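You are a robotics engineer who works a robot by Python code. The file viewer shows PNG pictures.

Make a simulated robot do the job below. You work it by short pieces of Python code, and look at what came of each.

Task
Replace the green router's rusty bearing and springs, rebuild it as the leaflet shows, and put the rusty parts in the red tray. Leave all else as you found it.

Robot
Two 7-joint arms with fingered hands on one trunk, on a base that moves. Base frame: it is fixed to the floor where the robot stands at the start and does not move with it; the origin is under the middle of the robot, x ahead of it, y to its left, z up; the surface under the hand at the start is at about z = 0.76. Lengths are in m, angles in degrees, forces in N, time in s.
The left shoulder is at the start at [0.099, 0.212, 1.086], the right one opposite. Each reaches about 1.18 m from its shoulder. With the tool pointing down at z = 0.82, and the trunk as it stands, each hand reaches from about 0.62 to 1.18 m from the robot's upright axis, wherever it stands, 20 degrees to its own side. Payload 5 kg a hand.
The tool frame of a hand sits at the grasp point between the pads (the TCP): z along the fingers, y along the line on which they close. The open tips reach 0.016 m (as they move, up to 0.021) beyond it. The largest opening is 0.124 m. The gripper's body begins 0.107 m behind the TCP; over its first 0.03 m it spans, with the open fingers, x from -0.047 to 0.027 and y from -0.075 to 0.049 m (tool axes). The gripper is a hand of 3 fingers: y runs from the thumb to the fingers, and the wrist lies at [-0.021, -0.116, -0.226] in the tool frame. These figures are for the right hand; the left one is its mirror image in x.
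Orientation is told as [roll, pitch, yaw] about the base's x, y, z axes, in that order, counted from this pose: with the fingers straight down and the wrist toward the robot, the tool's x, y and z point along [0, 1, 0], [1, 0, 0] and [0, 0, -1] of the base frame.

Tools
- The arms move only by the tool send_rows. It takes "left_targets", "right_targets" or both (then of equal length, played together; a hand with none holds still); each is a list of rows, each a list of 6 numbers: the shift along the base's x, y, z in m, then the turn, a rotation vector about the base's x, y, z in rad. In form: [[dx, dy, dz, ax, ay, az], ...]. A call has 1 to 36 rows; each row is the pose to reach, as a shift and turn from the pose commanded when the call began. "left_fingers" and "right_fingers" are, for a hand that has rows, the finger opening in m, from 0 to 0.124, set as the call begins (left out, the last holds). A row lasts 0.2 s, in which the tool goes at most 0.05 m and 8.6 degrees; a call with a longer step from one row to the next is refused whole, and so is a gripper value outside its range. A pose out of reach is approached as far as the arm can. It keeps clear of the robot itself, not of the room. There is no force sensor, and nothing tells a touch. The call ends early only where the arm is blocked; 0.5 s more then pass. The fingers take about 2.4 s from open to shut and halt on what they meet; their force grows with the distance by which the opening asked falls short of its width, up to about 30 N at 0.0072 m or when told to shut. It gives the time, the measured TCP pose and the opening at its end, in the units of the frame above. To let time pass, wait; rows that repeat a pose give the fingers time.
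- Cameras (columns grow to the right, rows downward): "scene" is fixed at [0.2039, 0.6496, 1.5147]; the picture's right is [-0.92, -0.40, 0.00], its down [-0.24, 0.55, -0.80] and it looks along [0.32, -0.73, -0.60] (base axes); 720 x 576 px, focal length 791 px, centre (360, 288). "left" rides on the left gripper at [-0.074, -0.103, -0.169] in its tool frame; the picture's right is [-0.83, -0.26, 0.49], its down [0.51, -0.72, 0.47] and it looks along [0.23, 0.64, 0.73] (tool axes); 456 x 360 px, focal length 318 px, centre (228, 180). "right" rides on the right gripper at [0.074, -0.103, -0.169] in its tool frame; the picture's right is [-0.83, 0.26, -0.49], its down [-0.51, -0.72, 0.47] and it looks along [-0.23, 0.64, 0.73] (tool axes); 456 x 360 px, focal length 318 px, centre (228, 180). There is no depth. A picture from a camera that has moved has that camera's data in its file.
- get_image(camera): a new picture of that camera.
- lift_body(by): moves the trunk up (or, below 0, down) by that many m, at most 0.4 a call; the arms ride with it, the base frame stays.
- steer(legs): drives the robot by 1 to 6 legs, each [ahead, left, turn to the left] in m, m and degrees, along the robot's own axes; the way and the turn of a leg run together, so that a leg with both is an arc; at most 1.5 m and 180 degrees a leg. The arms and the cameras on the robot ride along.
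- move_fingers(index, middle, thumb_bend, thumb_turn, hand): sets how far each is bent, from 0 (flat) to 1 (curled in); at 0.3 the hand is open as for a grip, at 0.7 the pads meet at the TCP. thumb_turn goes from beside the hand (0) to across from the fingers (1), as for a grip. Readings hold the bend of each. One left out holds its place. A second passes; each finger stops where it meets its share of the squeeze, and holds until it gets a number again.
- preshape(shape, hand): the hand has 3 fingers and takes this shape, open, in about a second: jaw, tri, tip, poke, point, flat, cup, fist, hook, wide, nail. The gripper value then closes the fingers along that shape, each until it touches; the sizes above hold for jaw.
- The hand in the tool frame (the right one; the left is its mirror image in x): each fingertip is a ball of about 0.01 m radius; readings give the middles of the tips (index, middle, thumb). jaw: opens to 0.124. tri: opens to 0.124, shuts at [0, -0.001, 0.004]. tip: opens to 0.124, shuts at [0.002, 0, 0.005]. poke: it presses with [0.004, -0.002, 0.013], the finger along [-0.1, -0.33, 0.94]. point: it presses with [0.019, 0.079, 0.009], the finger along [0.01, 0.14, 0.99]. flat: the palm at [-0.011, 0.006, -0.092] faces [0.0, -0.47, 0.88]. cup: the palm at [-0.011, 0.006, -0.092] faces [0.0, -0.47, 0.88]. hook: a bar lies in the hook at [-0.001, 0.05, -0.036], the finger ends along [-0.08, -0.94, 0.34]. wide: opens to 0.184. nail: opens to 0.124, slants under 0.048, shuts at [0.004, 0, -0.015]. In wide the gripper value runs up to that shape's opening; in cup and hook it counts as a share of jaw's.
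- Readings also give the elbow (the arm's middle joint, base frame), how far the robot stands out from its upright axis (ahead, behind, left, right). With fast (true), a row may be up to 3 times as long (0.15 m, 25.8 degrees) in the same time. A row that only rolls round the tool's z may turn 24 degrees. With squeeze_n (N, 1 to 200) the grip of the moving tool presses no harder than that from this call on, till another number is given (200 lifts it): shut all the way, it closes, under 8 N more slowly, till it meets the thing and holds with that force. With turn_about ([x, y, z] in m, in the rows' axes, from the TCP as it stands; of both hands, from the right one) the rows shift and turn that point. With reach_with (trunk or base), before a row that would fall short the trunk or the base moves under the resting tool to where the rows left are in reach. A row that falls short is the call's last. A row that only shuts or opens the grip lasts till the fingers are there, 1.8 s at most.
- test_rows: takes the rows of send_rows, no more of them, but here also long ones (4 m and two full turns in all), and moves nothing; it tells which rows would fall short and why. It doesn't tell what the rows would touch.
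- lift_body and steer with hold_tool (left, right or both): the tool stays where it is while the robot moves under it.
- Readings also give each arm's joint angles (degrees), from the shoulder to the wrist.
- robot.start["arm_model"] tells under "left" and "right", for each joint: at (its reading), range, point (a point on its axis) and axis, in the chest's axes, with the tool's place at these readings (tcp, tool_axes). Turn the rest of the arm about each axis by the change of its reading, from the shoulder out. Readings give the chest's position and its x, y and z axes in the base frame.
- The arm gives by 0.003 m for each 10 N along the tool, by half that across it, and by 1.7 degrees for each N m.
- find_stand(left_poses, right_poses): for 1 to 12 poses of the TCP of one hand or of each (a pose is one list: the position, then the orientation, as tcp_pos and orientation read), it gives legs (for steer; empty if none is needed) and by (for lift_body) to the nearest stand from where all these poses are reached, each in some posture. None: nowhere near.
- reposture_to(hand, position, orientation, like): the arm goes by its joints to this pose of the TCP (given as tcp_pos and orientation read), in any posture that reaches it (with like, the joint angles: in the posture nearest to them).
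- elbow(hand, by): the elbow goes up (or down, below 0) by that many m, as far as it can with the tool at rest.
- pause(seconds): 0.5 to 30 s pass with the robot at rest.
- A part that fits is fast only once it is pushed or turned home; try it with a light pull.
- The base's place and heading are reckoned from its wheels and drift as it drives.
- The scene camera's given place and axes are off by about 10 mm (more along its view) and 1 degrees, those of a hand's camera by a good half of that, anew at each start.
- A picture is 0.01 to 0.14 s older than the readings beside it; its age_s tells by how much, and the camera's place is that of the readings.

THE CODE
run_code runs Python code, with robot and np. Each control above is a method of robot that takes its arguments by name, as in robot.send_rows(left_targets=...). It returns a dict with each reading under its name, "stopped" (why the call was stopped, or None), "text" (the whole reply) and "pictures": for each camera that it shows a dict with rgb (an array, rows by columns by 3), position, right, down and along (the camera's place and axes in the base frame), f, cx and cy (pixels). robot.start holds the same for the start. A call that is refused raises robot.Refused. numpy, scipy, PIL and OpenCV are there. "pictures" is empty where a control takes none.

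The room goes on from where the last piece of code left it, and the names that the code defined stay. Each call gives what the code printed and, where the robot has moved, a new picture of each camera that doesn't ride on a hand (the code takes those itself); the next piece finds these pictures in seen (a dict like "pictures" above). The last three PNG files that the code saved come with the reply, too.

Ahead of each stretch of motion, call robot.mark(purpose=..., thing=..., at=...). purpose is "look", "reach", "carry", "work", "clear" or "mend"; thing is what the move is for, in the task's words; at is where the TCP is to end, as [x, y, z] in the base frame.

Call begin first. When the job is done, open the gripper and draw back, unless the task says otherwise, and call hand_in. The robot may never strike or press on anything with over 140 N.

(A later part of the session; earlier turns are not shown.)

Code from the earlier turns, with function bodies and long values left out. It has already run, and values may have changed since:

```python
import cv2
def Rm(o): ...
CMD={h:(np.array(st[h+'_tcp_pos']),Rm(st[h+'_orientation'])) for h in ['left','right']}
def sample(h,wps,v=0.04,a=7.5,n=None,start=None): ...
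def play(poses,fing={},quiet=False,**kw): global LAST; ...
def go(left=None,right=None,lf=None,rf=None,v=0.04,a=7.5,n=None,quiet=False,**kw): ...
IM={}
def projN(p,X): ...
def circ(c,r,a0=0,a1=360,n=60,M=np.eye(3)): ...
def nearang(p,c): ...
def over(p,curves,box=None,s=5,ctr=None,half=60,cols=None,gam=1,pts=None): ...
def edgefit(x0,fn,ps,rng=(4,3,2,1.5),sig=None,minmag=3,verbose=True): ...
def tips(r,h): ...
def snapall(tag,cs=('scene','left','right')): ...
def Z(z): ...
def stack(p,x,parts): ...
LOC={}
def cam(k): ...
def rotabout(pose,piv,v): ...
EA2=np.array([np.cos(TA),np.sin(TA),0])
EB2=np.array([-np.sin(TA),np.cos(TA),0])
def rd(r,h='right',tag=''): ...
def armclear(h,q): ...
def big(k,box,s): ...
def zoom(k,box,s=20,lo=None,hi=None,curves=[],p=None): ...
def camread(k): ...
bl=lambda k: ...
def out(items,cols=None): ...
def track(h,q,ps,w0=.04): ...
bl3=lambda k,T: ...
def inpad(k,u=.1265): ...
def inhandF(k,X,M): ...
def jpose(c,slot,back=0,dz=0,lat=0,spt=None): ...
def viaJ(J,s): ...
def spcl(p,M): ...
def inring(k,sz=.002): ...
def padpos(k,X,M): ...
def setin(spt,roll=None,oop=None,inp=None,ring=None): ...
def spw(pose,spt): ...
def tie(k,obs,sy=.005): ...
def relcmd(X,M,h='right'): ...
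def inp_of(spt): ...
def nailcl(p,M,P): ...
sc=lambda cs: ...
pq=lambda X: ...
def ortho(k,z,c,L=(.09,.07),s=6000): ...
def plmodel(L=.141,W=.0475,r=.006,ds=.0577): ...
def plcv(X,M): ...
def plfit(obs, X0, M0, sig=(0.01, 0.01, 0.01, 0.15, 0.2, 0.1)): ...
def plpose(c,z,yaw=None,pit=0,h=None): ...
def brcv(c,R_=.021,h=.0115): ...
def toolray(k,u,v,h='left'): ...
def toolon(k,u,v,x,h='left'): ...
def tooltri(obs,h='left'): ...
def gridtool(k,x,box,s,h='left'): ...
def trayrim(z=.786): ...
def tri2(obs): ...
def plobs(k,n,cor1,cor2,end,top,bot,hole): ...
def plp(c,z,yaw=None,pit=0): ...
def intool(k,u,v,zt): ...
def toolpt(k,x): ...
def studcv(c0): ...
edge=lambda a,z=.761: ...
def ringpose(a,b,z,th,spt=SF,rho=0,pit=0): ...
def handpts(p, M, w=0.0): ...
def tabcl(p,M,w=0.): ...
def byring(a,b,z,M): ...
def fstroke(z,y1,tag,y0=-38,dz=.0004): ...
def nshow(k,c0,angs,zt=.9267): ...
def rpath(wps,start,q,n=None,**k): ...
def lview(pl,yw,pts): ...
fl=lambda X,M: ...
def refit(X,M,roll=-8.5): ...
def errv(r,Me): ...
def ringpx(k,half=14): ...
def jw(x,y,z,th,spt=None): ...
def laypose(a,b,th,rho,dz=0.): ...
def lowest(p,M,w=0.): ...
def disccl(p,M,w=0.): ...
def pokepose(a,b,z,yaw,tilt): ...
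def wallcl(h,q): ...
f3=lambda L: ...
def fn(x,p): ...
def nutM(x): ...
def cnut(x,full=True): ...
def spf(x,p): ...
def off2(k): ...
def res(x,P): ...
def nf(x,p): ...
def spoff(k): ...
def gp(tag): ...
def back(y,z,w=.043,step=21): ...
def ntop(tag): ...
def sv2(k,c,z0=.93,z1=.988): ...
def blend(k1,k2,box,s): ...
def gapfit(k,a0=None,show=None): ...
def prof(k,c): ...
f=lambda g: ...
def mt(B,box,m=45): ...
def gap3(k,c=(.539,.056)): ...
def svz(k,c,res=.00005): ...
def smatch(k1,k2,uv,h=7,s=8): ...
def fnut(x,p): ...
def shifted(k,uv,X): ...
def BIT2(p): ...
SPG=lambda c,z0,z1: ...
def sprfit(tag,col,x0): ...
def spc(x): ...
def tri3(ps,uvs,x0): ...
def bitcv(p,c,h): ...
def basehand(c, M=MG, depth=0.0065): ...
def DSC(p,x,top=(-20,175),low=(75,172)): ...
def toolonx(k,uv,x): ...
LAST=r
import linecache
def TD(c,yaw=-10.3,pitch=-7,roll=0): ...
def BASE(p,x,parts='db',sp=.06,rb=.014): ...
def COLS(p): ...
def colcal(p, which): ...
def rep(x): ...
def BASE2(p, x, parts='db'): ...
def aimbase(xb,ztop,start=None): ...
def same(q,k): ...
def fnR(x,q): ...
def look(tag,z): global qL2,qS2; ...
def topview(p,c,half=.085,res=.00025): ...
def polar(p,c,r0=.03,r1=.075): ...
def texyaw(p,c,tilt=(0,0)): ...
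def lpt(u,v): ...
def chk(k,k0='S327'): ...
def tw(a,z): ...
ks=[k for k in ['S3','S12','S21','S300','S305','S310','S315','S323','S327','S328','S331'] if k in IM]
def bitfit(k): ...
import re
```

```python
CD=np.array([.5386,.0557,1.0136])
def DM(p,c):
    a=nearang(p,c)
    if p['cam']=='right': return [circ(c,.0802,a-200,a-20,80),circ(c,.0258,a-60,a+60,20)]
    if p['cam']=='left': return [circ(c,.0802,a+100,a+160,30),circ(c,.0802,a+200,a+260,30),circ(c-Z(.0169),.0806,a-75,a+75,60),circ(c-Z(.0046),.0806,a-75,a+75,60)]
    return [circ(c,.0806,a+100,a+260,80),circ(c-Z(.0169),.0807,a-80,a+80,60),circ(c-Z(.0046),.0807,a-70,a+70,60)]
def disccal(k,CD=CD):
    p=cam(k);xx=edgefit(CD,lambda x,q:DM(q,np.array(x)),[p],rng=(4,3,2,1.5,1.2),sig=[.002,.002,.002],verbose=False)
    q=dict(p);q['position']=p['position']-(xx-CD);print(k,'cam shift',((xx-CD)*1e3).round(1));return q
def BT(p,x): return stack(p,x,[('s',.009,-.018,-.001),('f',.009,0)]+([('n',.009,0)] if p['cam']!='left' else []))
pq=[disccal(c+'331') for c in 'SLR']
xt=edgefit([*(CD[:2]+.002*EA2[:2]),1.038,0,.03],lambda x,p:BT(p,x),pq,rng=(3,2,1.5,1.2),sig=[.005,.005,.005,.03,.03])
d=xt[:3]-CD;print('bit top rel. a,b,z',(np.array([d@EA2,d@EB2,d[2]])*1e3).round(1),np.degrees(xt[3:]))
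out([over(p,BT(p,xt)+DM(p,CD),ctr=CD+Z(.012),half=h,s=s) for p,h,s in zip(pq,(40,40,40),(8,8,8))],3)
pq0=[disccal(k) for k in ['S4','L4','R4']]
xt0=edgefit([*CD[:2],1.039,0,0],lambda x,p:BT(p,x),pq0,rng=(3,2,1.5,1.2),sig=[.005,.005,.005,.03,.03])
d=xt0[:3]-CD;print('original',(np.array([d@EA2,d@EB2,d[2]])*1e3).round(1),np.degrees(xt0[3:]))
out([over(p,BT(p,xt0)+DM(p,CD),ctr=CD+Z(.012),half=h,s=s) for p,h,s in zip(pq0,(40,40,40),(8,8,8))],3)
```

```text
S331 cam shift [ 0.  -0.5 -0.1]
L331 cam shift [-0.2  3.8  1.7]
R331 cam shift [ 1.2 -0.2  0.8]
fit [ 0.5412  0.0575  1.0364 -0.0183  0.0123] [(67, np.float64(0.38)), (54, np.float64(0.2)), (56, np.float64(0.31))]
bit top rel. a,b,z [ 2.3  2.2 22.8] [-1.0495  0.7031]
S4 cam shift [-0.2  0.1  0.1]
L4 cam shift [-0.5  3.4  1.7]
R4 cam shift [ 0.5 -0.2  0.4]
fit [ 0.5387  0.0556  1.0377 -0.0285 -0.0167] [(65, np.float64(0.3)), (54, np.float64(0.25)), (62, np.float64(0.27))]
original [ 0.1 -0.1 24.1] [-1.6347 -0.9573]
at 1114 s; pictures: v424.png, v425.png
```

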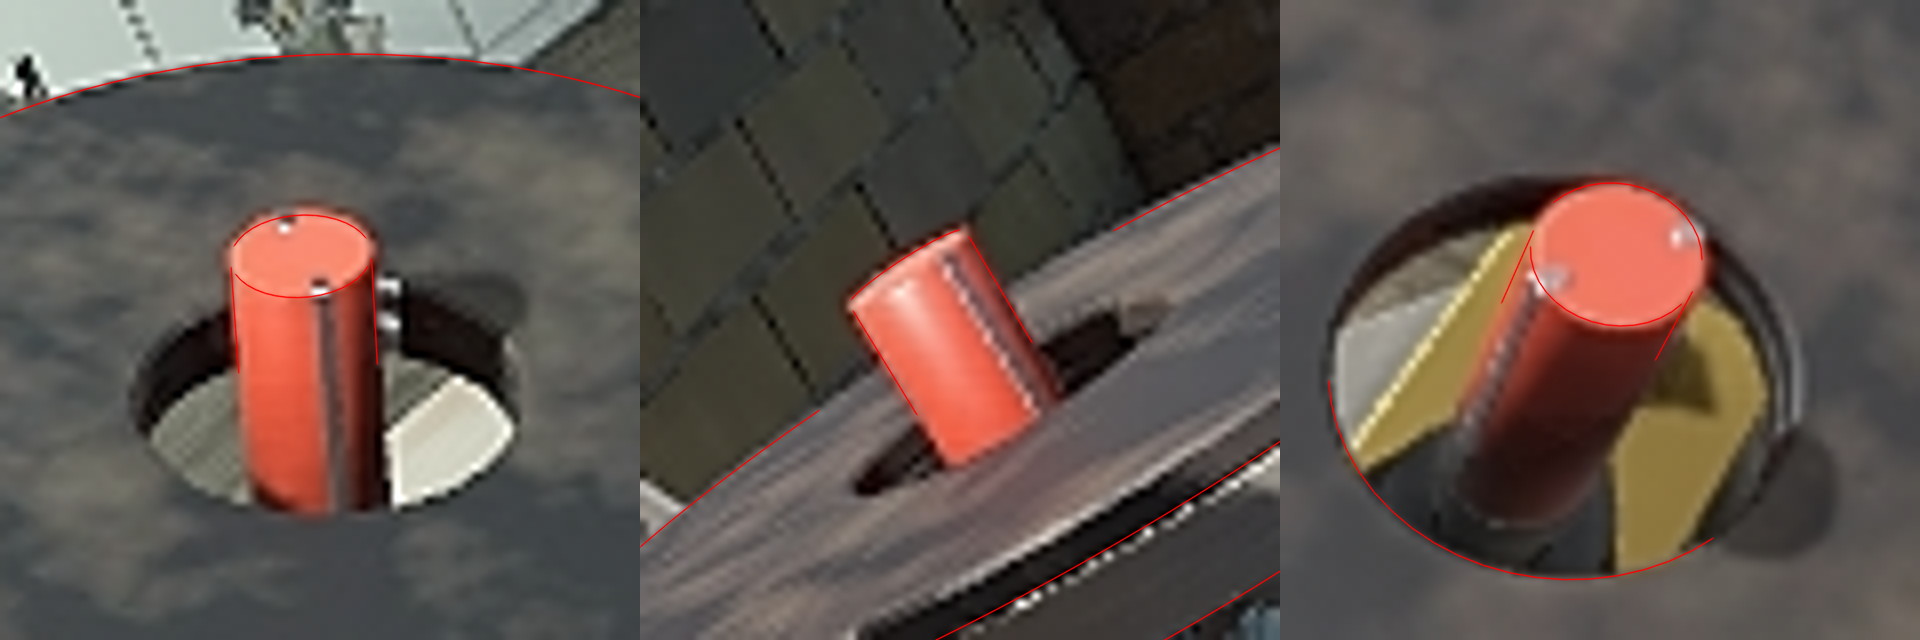

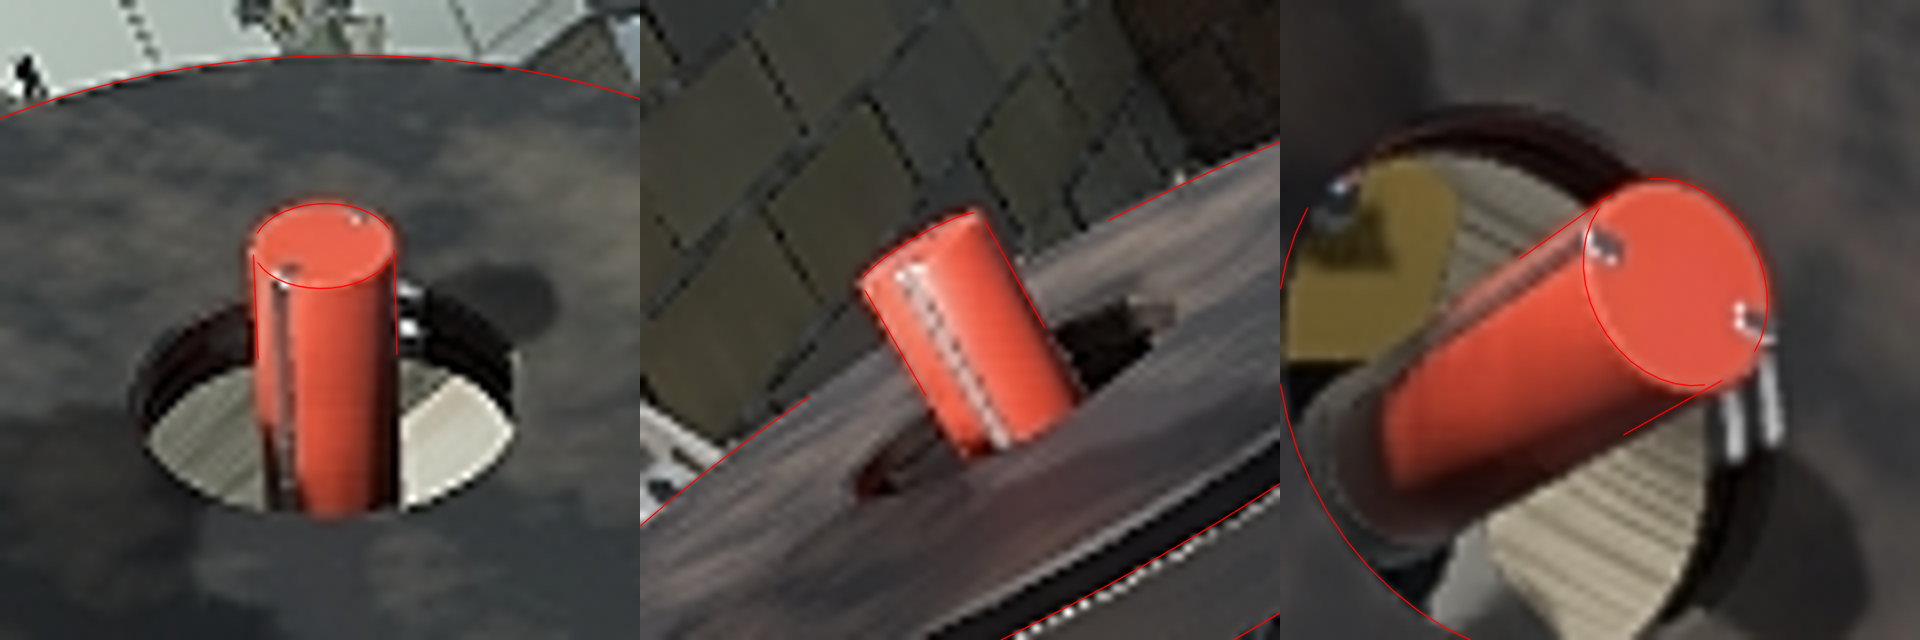

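```python
gb=np.array([.5415,.0574,1.031]);Mg=Rm([0,0,-10.3])
robot.mark(purpose='mend',thing='router bit (tilted by my fingers)',at=[float(v) for v in gb])
r=go(right=[([.528,.03,1.105],Rm([0,-2,-10]),.03),(gb+Z(.04),Mg,.025),(gb+Z(.012),Mg,.014),(gb,Mg,.008)],rf=.04,quiet=True);rd(r);print(tips(r,'right'))
snapall('332')
for c in 'LR': LOC[c+'332']=camread(c+'332')
out([big('S332',(265,225,355,315),7),big('L332',(250,60,340,150),7),big('R332',(150,190,260,300),6)])
```

```text
t 1116.2 w 0.0576 [0.5418, 0.0573, 1.0354] [0.0, 0.2, -10.1] err [ 0.3 -0.1  4.4] [0.0118, 0.03, 0.0045] [0.0001, -0.0493, 0.004] None 
[[0.5734 0.0637 1.0308]
 [0.5691 0.0401 1.0304]
 [0.4933 0.066  1.0316]]
at 1117 s; pictures: scene, v426.png
```

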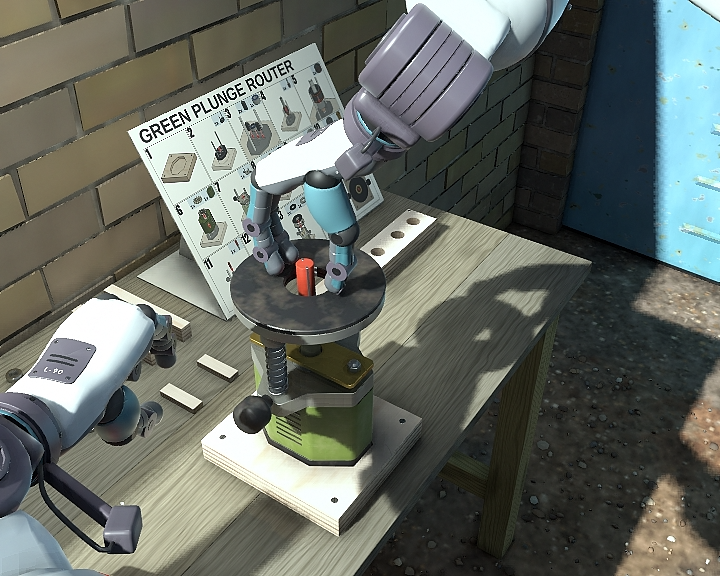

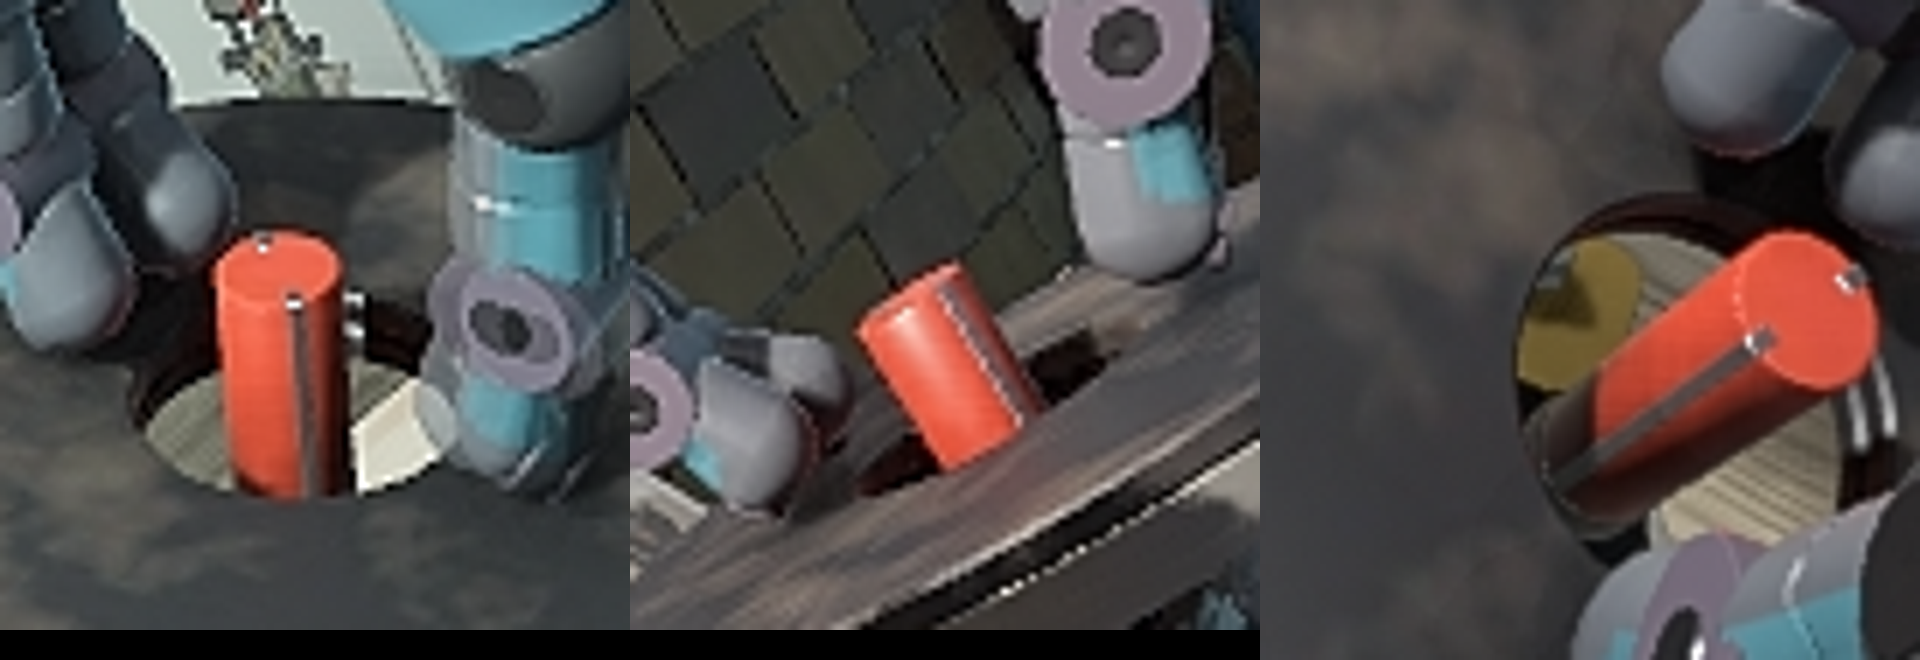

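```python
gb2=gb-Z(.0018)
r=play({'right':[(gb2,Mg)]*4},{'right':0},quiet=True,squeeze_n=20);rd(r);print(r['right_fingertips'])
def bitnow(tag,x0=None,show=True):
    snapall(tag)
    for c in 'LR': LOC[c+tag]=camread(c+tag)
    l=IM['S'+tag]['last'];print('reading',l['right_tcp_pos'],l['right_gripper_width'])
    if show: out([zoom('S'+tag,(280,245,335,305),11,lo=0,hi=255),zoom('L'+tag,(265,80,325,140),11,lo=0,hi=255),zoom('R'+tag,(180,200,260,290),7,lo=0,hi=255)])
bitnow('333')
```

```text
t 1117.9 w 0.0126 [0.5409, 0.0568, 1.0313] [0.0, 0.2, -10.1] err [-0.6 -0.6  2.1] [0.0117, 0.0154, 0.0049] [0.0004, -0.0193, 0.0038] None 
[[0.0117, 0.0154, 0.0049], [-0.0118, 0.0133, 0.0049], [0.0004, -0.0193, 0.0038]]
reading [0.5409, 0.0568, 1.0313] 0.0126
at 1118 s; pictures: scene, v427.png
```

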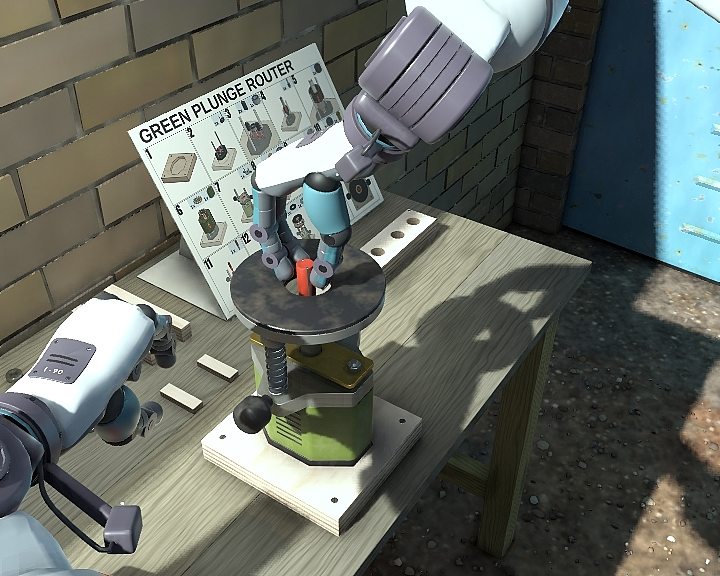

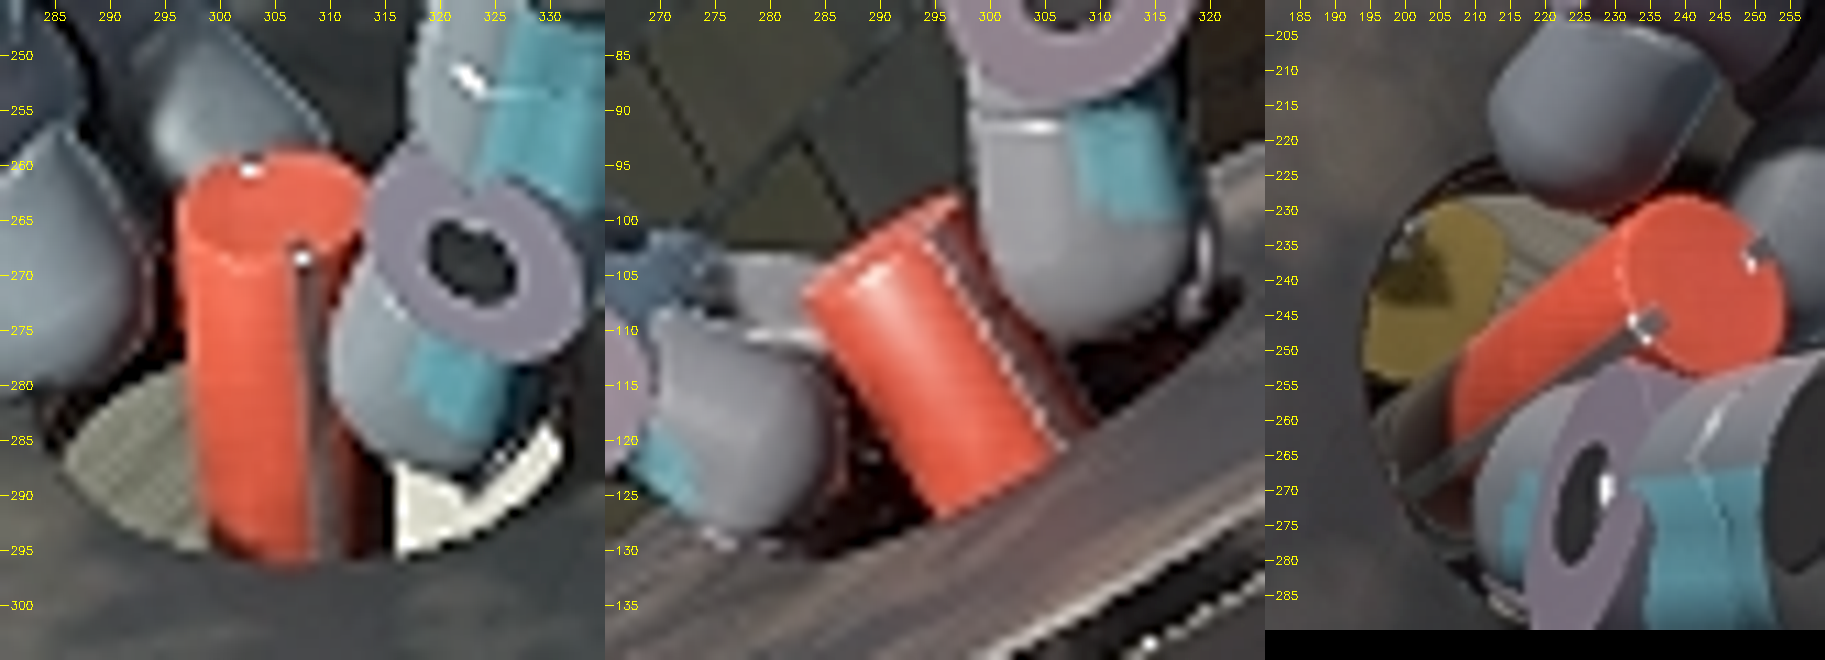

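```python
piv=np.array([.5386,.0557,.945]);om=np.array([.0205,-.0295,0])
P0=(gb2,Mg)
r=play({'right':[P0,rotabout(P0,piv,om*.35),rotabout(P0,piv,om*.7),rotabout(P0,piv,om)]},quiet=True);rd(r);print(r['right_fingertips'])
bitnow('334')
def bittop(k):
    p_=same(pq[0],k);xx=edgefit([*CD[:2],1.0364,0,0],lambda x,p:stack(p,x,[('s',.009,-.010,-.001),('f',.009,0),('n',.009,0)]),[p_],rng=(3,2,1.5,1.2),sig=[.005,.005,.005,1e-4,1e-4],verbose=False);return projN(p_,xx[:3]).round(2)
print([(k,bittop(k)) for k in ['S4','S12','S13','S323','S331','S333','S334']])
print([(k,smatch('S331',k,(305,266),h=4)) for k in ['S333','S334','S323']])
```

```text
t 1119.7 w 0.0085 [0.5377, 0.0557, 1.0326] [1.3, -1.4, -10.6] err [-1.3  0.   3.3] [0.0114, 0.0115, 0.0054] [0.0003, -0.0158, 0.003] None 
[[0.0114, 0.0115, 0.0054], [-0.0121, 0.0129, 0.0031], [0.0003, -0.0158, 0.003]]
reading [0.5377, 0.0557, 1.0326] 0.0085
[('S4', array([307.19, 262.67])), ('S12', array([307.74, 262.52])), ('S13', array([307.64, 262.27])), ('S323', array([307.56, 263.57])), ('S331', array([307.86, 264.09])), ('S333', array([309.91, 263.63])), ('S334', array([308.06, 262.9 ]))]
[('S333', (np.float64(0.38), np.float64(0.0), 0.81)), ('S334', (np.float64(2.25), np.float64(-1.0), 0.54)), ('S323', (np.float64(2.88), np.float64(-0.12), 0.63))]
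at 1120 s; pictures: scene, v428.png
```

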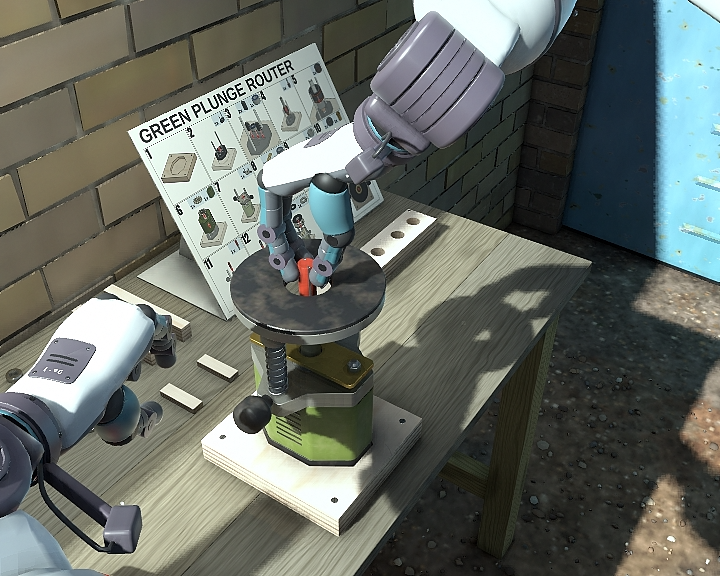

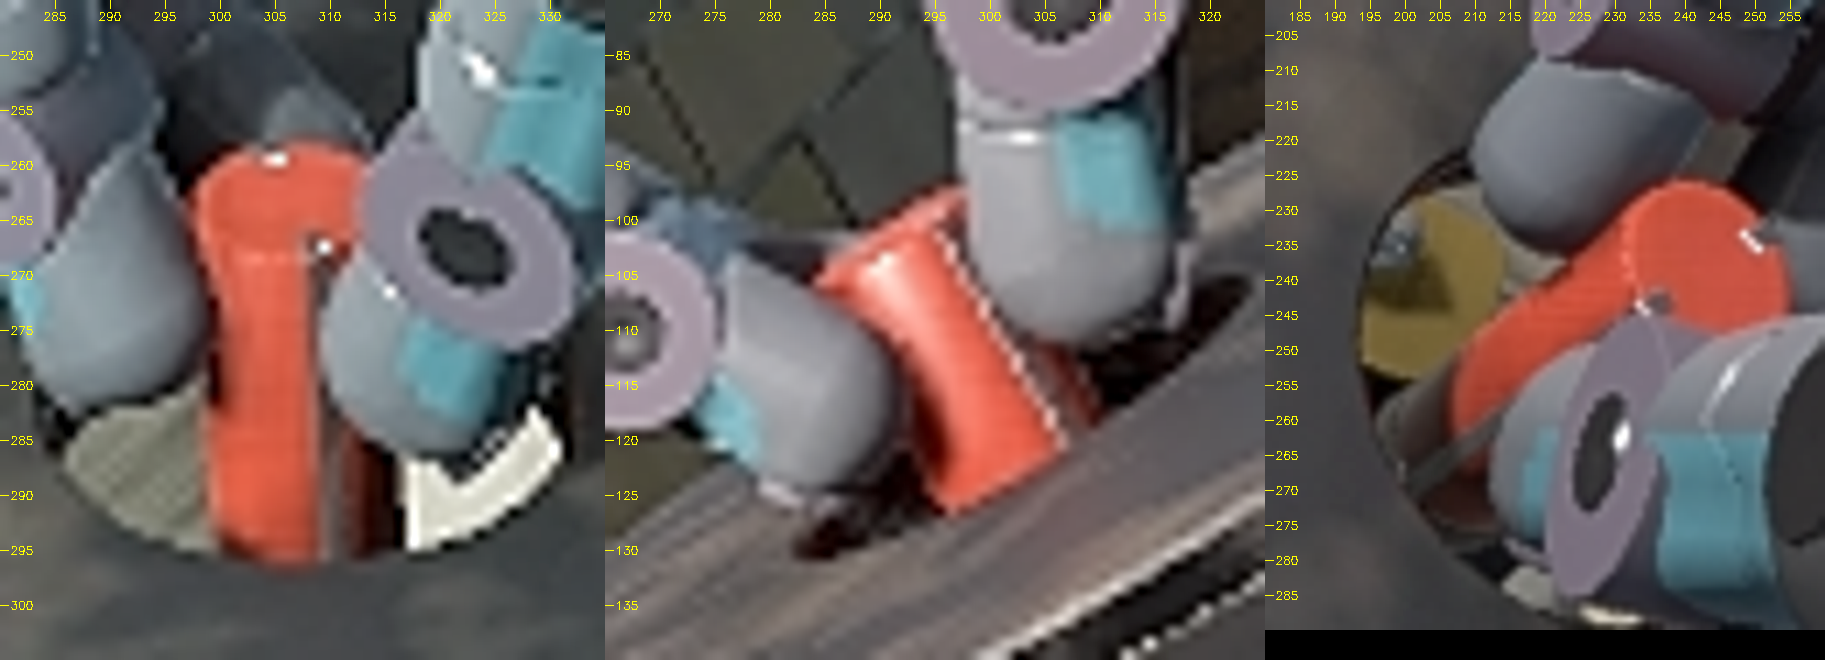

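```python
P1=CMD['right']
robot.mark(purpose='mend',thing='router bit (try with a light pull)',at=[float(v) for v in P1[0]+Z(.003)])
r=play({'right':[(P1[0]+Z(.0015),P1[1]),(P1[0]+Z(.003),P1[1])]},quiet=True);rd(r);print(r['right_fingertips'])
bitnow('335')
def mv(a,b):
    print('S top',smatch('S'+a,'S'+b,(305,263),h=5),'L top',smatch('L'+a,'L'+b,(290,103),h=5),'L hole',smatch('L'+a,'L'+b,(300,128),h=6),'L rim',smatch('L'+a,'L'+b,(255,165),h=8),'L nut',smatch('L'+a,'L'+b,(328,160),h=7),'S body',smatch('S'+a,'S'+b,(283,428)),'S rim',smatch('S'+a,'S'+b,(238,300)))
mv('333','334');mv('334','335')
```

```text
t 1120.5 w 0.0073 [0.5401, 0.0572, 1.0333] [1.3, -1.4, -10.6] err [1.1 1.5 1. ] [0.0124, 0.0105, 0.0042] [0.0003, -0.0158, 0.003] None 
[[0.0124, 0.0105, 0.0042], [-0.0132, 0.0126, 0.0058], [0.0003, -0.0158, 0.003]]
reading [0.5401, 0.0572, 1.0333] 0.0073
S top (np.float64(2.0), np.float64(-0.88), 0.43) L top (np.float64(0.62), np.float64(-0.88), 0.78) L hole (np.float64(0.62), np.float64(-0.25), 0.84) L rim (np.float64(-0.12), np.float64(-0.12), 0.97) L nut (np.float64(0.12), np.float64(-0.12), 0.77) S body (np.float64(0.0), np.float64(0.0), 1.0) S rim (np.float64(0.0), np.float64(0.0), 1.0)
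S top (np.float64(-0.75), np.float64(-0.12), 0.82) L top (np.float64(-0.12), np.float64(-0.25), 0.95) L hole (np.float64(-0.12), np.float64(-0.25), 0.95) L rim (np.float64(0.0), np.float64(-0.38), 0.92) L nut (np.float64(-0.12), np.float64(-0.25), 0.84) S body (np.float64(0.0), np.float64(0.0), 1.0) S rim (np.float64(0.0), np.float64(0.0), 1.0)
at 1120 s; pictures: scene, v429.png
```

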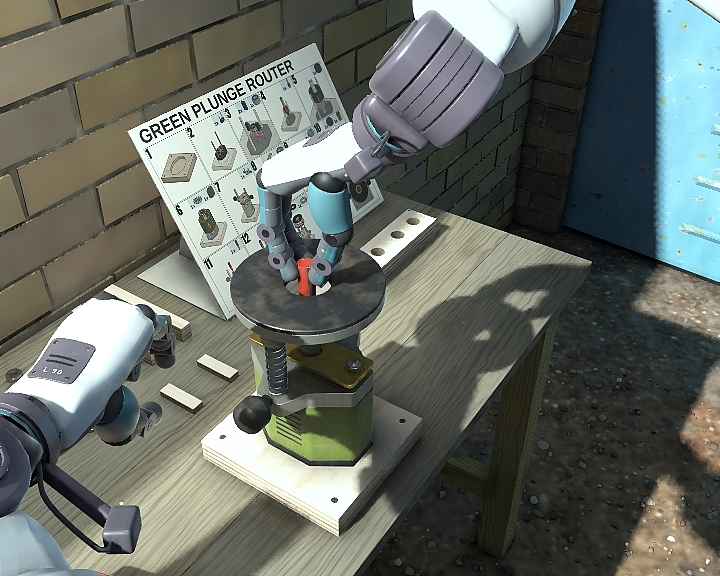

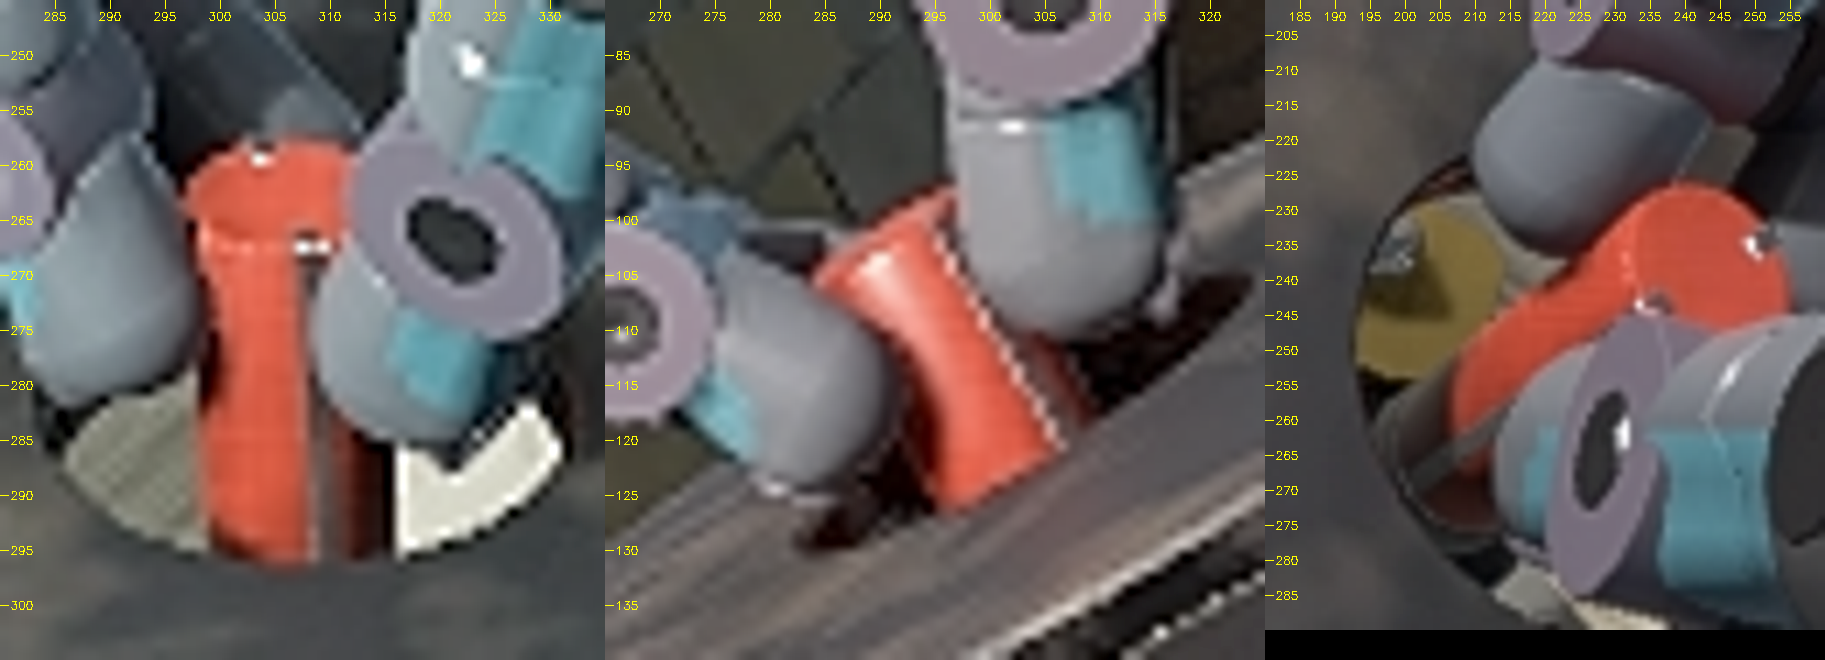

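```python
P2=rotabout(P1,piv,np.array([.004,-.009,0]));print((P2[0]-P1[0])*1e3)
robot.mark(purpose='mend',thing='router bit (press home)',at=[float(v) for v in P2[0]])
r=play({'right':[(P2[0]+Z(.0005),P2[1]),(P2[0]-Z(.002),P2[1]),(P2[0]-Z(.003),P2[1])]},quiet=True);rd(r);print(r['right_fingertips'])
bitnow('336');mv('335','336');mv('333','336')
print(smatch('S331','S336',(305,266),h=4))
```

```text
[-0.7584 -0.3371 -0.0005]
 t 1121.4 w 0.0066 [0.5396, 0.0572, 1.0329] [1.6, -2.2, -10.3] err [1.3 1.9 6.6] [0.0127, 0.0096, 0.004] [0.0003, -0.0158, 0.003] None 
[[0.0127, 0.0096, 0.004], [-0.0118, 0.0125, 0.0052], [0.0003, -0.0158, 0.003]]
reading [0.5396, 0.0572, 1.0329] 0.0066
S top (np.float64(-0.25), np.float64(0.0), 0.88) L top (np.float64(-0.12), np.float64(0.75), 0.9) L hole (np.float64(-0.38), np.float64(0.75), 0.94) L rim (np.float64(-0.12), np.float64(0.62), 0.91) L nut (np.float64(-0.75), np.float64(1.0), 0.75) S body (np.float64(0.0), np.float64(0.0), 1.0) S rim (np.float64(0.0), np.float64(0.0), 1.0)
S top (np.float64(0.62), np.float64(-1.0), 0.46) L top (np.float64(0.0), np.float64(-0.25), 0.85) L hole (np.float64(0.25), np.float64(0.12), 0.75) L rim (np.float64(0.0), np.float64(0.0), 0.98) L nut (np.float64(-0.25), np.float64(0.38), 0.83) S body (np.float64(0.0), np.float64(0.0), 1.0) S rim (np.float64(0.0), np.float64(0.0), 1.0)
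(np.float64(1.0), np.float64(-1.0), 0.83)
at 1121 s; pictures: scene, v430.png
```

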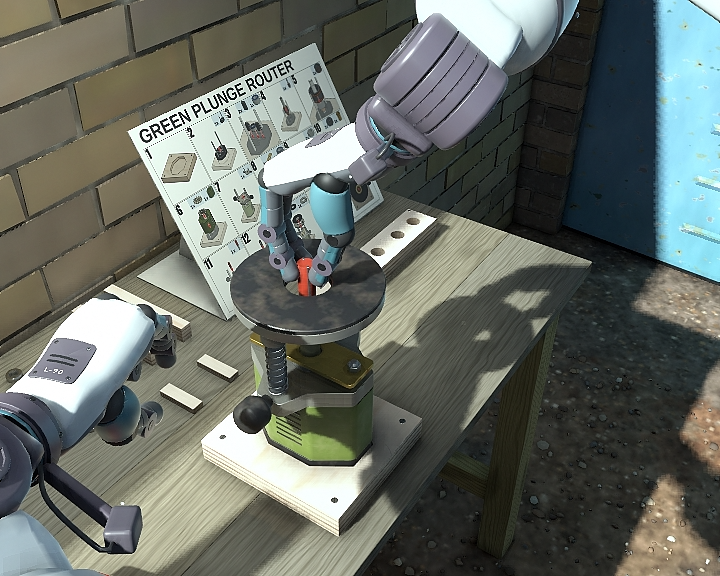

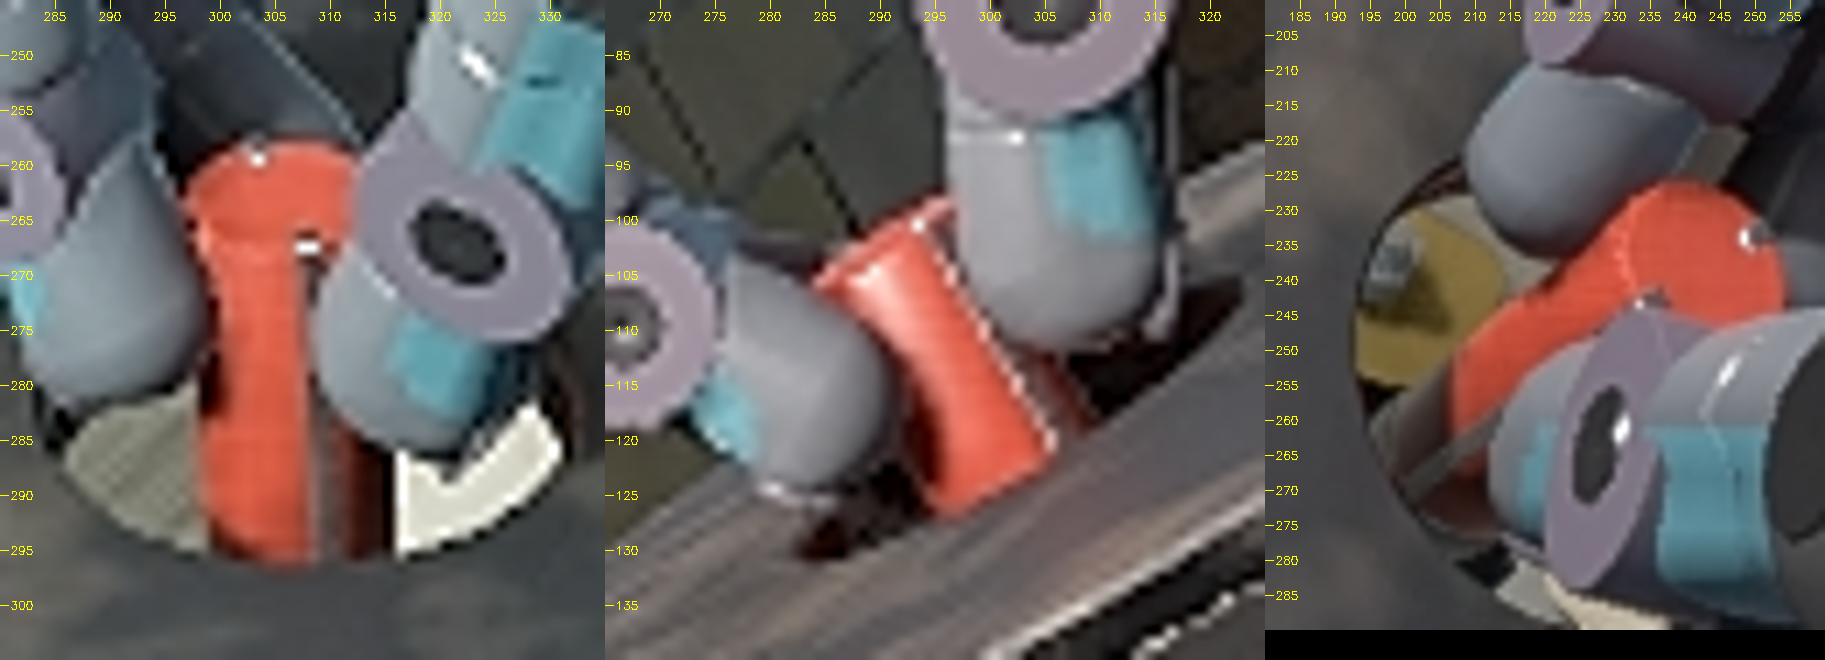

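```python
P3=rotabout(P2,piv,-.023*EB2);print((P3[0]-P2[0])*1e3)
r=play({'right':[((P2[0]+P3[0])/2-Z(.002),P3[1]),(P3[0]-Z(.0015),P3[1])]},quiet=True);rd(r);print(r['right_fingertips'])
bitnow('337');mv('336','337');mv('333','337')
print(smatch('S331','S337',(305,266),h=4))
```

```text
[-1.9166  0.2864 -0.0289]
 t 1122.6 w 0.0067 [0.5356, 0.0563, 1.0321] [1.7, -3.4, -10.3] err [-0.7  0.7  4.4] [0.0136, 0.0098, 0.0054] [0.0003, -0.0158, 0.003] None 
[[0.0136, 0.0098, 0.0054], [-0.0118, 0.0125, 0.0052], [0.0003, -0.0158, 0.003]]
reading [0.5356, 0.0563, 1.0321] 0.0067
S top (np.float64(1.75), np.float64(1.0), 0.88) L top (np.float64(1.75), np.float64(-0.88), 0.8) L hole (np.float64(1.38), np.float64(-0.75), 0.94) L rim (np.float64(0.0), np.float64(0.0), 0.99) L nut (np.float64(0.5), np.float64(-0.12), 0.78) S body (np.float64(0.0), np.float64(0.0), 1.0) S rim (np.float64(0.0), np.float64(0.0), 1.0)
S top (np.float64(-2.12), np.float64(0.62), 0.47) L top (np.float64(1.88), np.float64(-1.12), 0.83) L hole (np.float64(2.88), np.float64(-1.5), 0.68) L rim (np.float64(0.0), np.float64(0.0), 0.99) L nut (np.float64(0.25), np.float64(0.12), 0.8) S body (np.float64(0.0), np.float64(0.0), 1.0) S rim (np.float64(0.0), np.float64(0.0), 1.0)
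(np.float64(2.88), np.float64(0.0), 0.77)
at 1123 s; pictures: scene, v431.png
```

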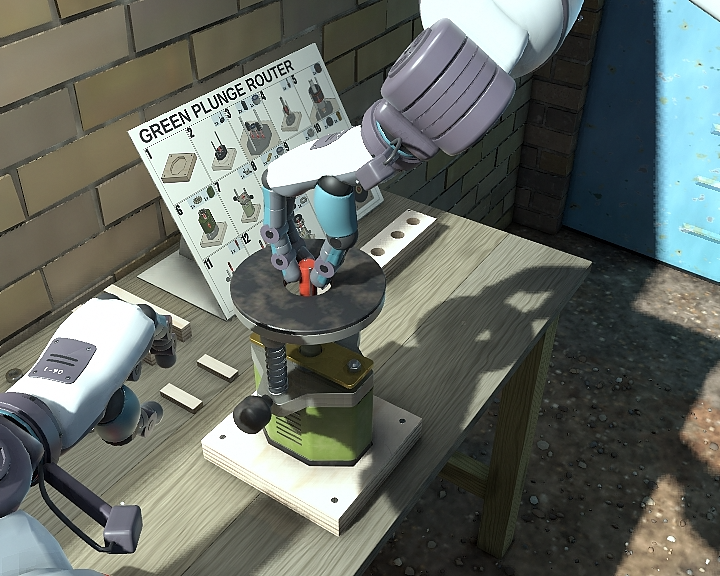

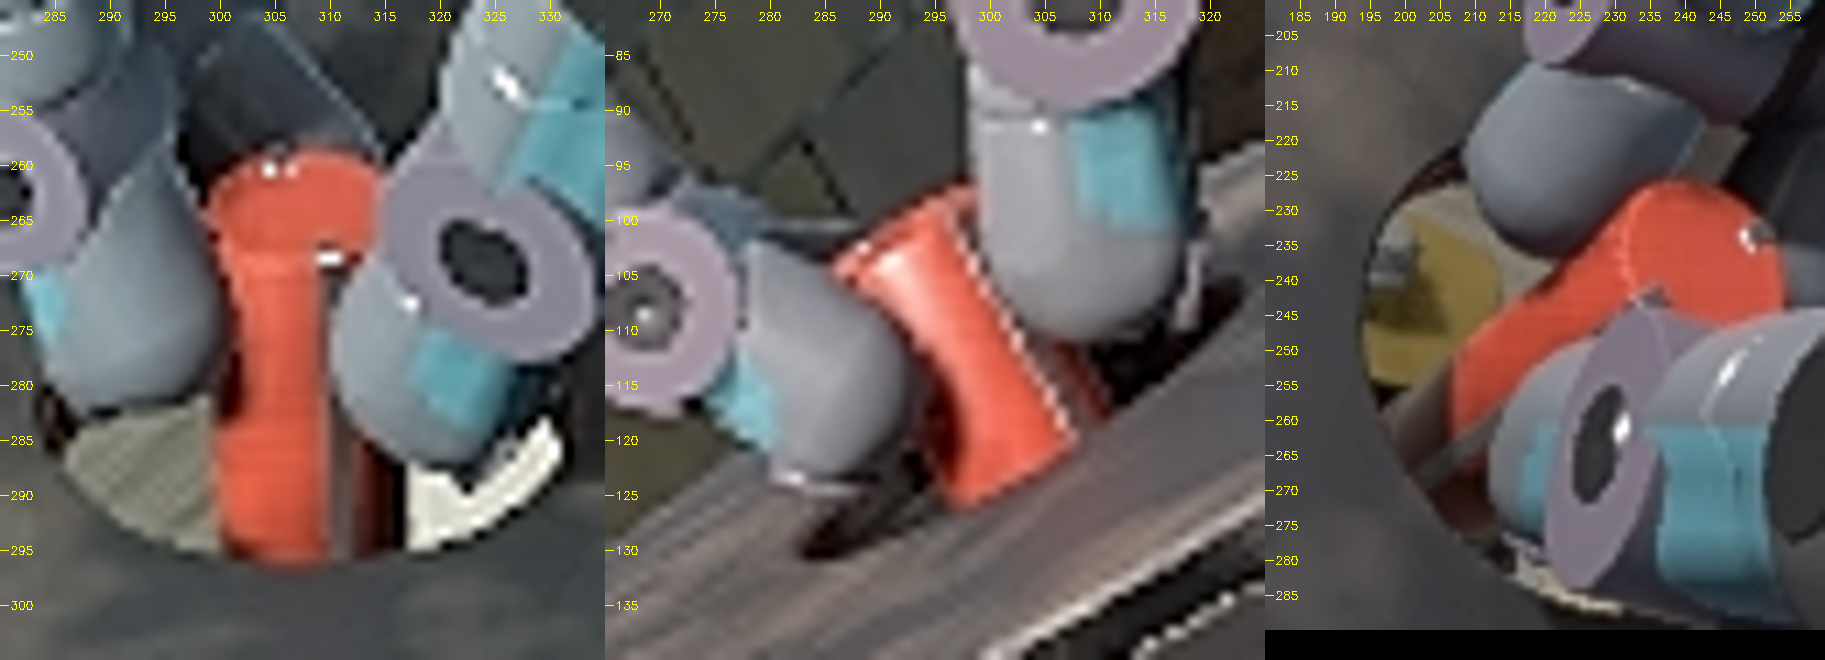

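```python
p,M=CMD['right'];pl,Ml=CMD['left']
peR=np.array([.47,-.12,1.15]);peL=pl-.07*Ml[:,2]+np.array([-.01,.03,.03])
robot.mark(purpose='clear',thing='the rebuilt router',at=[float(v) for v in peR])
r=play({'right':[(p+Z(.0005),M)]*3},{'right':.034},quiet=True,squeeze_n=200);rd(r);print(r['right_fingertips'])
assert r['right_gripper_width']>.022
rr=sample('right',[(p+Z(.022),M,.011),(p+Z(.06),M,.03),(peR,Rm([0,-8,-6]),.04)])
ll=sample('left',[(peL,Ml,.03)],n=len(rr)-3)
qR=np.array(LAST['right_joint angles']);qL=np.array(LAST['left_joint angles'])
tL=track('left',qL,ll);tR=track('right',qR,rr)
print(f3(armclear('left',q) for q,e in tL),f3(e for q,e in tL),f3(e for q,e in tR),len(rr))
assert max(e for q,e in tL+tR)<.003
play({'right':rr[:3]},quiet=True)
r=play({'right':rr[3:],'left':ll},{'right':.124,'left':.124},quiet=True);rd(r);rd(r,'left')
snapall('338')
for c in 'LR': LOC[c+'338']=camread(c+'338')
chk('S338','S331');print('bit',smatch('S331','S338',(305,266),h=4),smatch('S323','S338',(307,266),h=4),smatch('S3','S338',(307,262),h=9))
out([big('S3',(220,225,400,475),5),big('S338',(220,225,400,475),5)])
out([cv2.resize(IM[k]['rgb'],None,fx=2,fy=2,interpolation=cv2.INTER_CUBIC) for k in ['L338','R338']])
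```

```text
t 1124.7 w 0.0377 [0.535, 0.0581, 1.0333] [1.8, -3.2, -10.3] err [-1.3  2.5  5.1] [0.0121, 0.0274, 0.0055] [0.0002, -0.0323, 0.0039] None 
[[0.0121, 0.0274, 0.0055], [-0.0117, 0.0265, 0.005], [0.0002, -0.0323, 0.0039]]
[0.168, 0.161, 0.154, 0.15, 0.146, 0.145, 0.141] [0.0, 0.0, 0.0, 0.0, 0.0, 0.0, 0.0] [0.0, 0.0, 0.0, 0.0, 0.0, 0.0, 0.0, 0.0, 0.0, 0.0] 10
 t 1127.9 w 0.123 [0.4717, -0.1184, 1.1552] [0.0, -7.9, -5.9] err [1.7 1.6 5.2] [0.012, 0.0697, 0.0051] [0.0002, -0.0719, 0.0021] None 
 t 1127.9 w 0.1192 [0.5665, 0.3199, 1.0999] [-0.1, -35.9, -76.0] err [-3.5 -0.   3.3] [-0.0017, 0.0673, 0.0043] [0.0004, -0.0732, 0.0019] None 
fit [ 0.5385  0.0557  1.0136 -0.      0.     -0.148   0.0806  0.0807  0.0168  0.0045] [(184, np.float64(0.2))]
tex [(5.5, 0.94), (5.5, 0.98), (5.75, 0.92), (5.75, 0.88), (6.0, 0.94), (5.75, 0.99)]
hole L (np.float64(0.0), np.float64(0.0), 1.0); rim left (np.float64(0.0), np.float64(0.0), 1.0); rim near (np.float64(4.0), np.float64(0.0), 0.88); body (np.float64(0.0), np.float64(0.0), 1.0); plate NL (np.float64(0.12), np.float64(0.12), 0.9); 
bit (np.float64(3.12), np.float64(0.0), 0.95) (np.float64(-2.25), np.float64(0.25), 0.61) (np.float64(0.38), np.float64(1.25), 0.75)
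at 1128 s; pictures: scene, v432.png, v433.png
```

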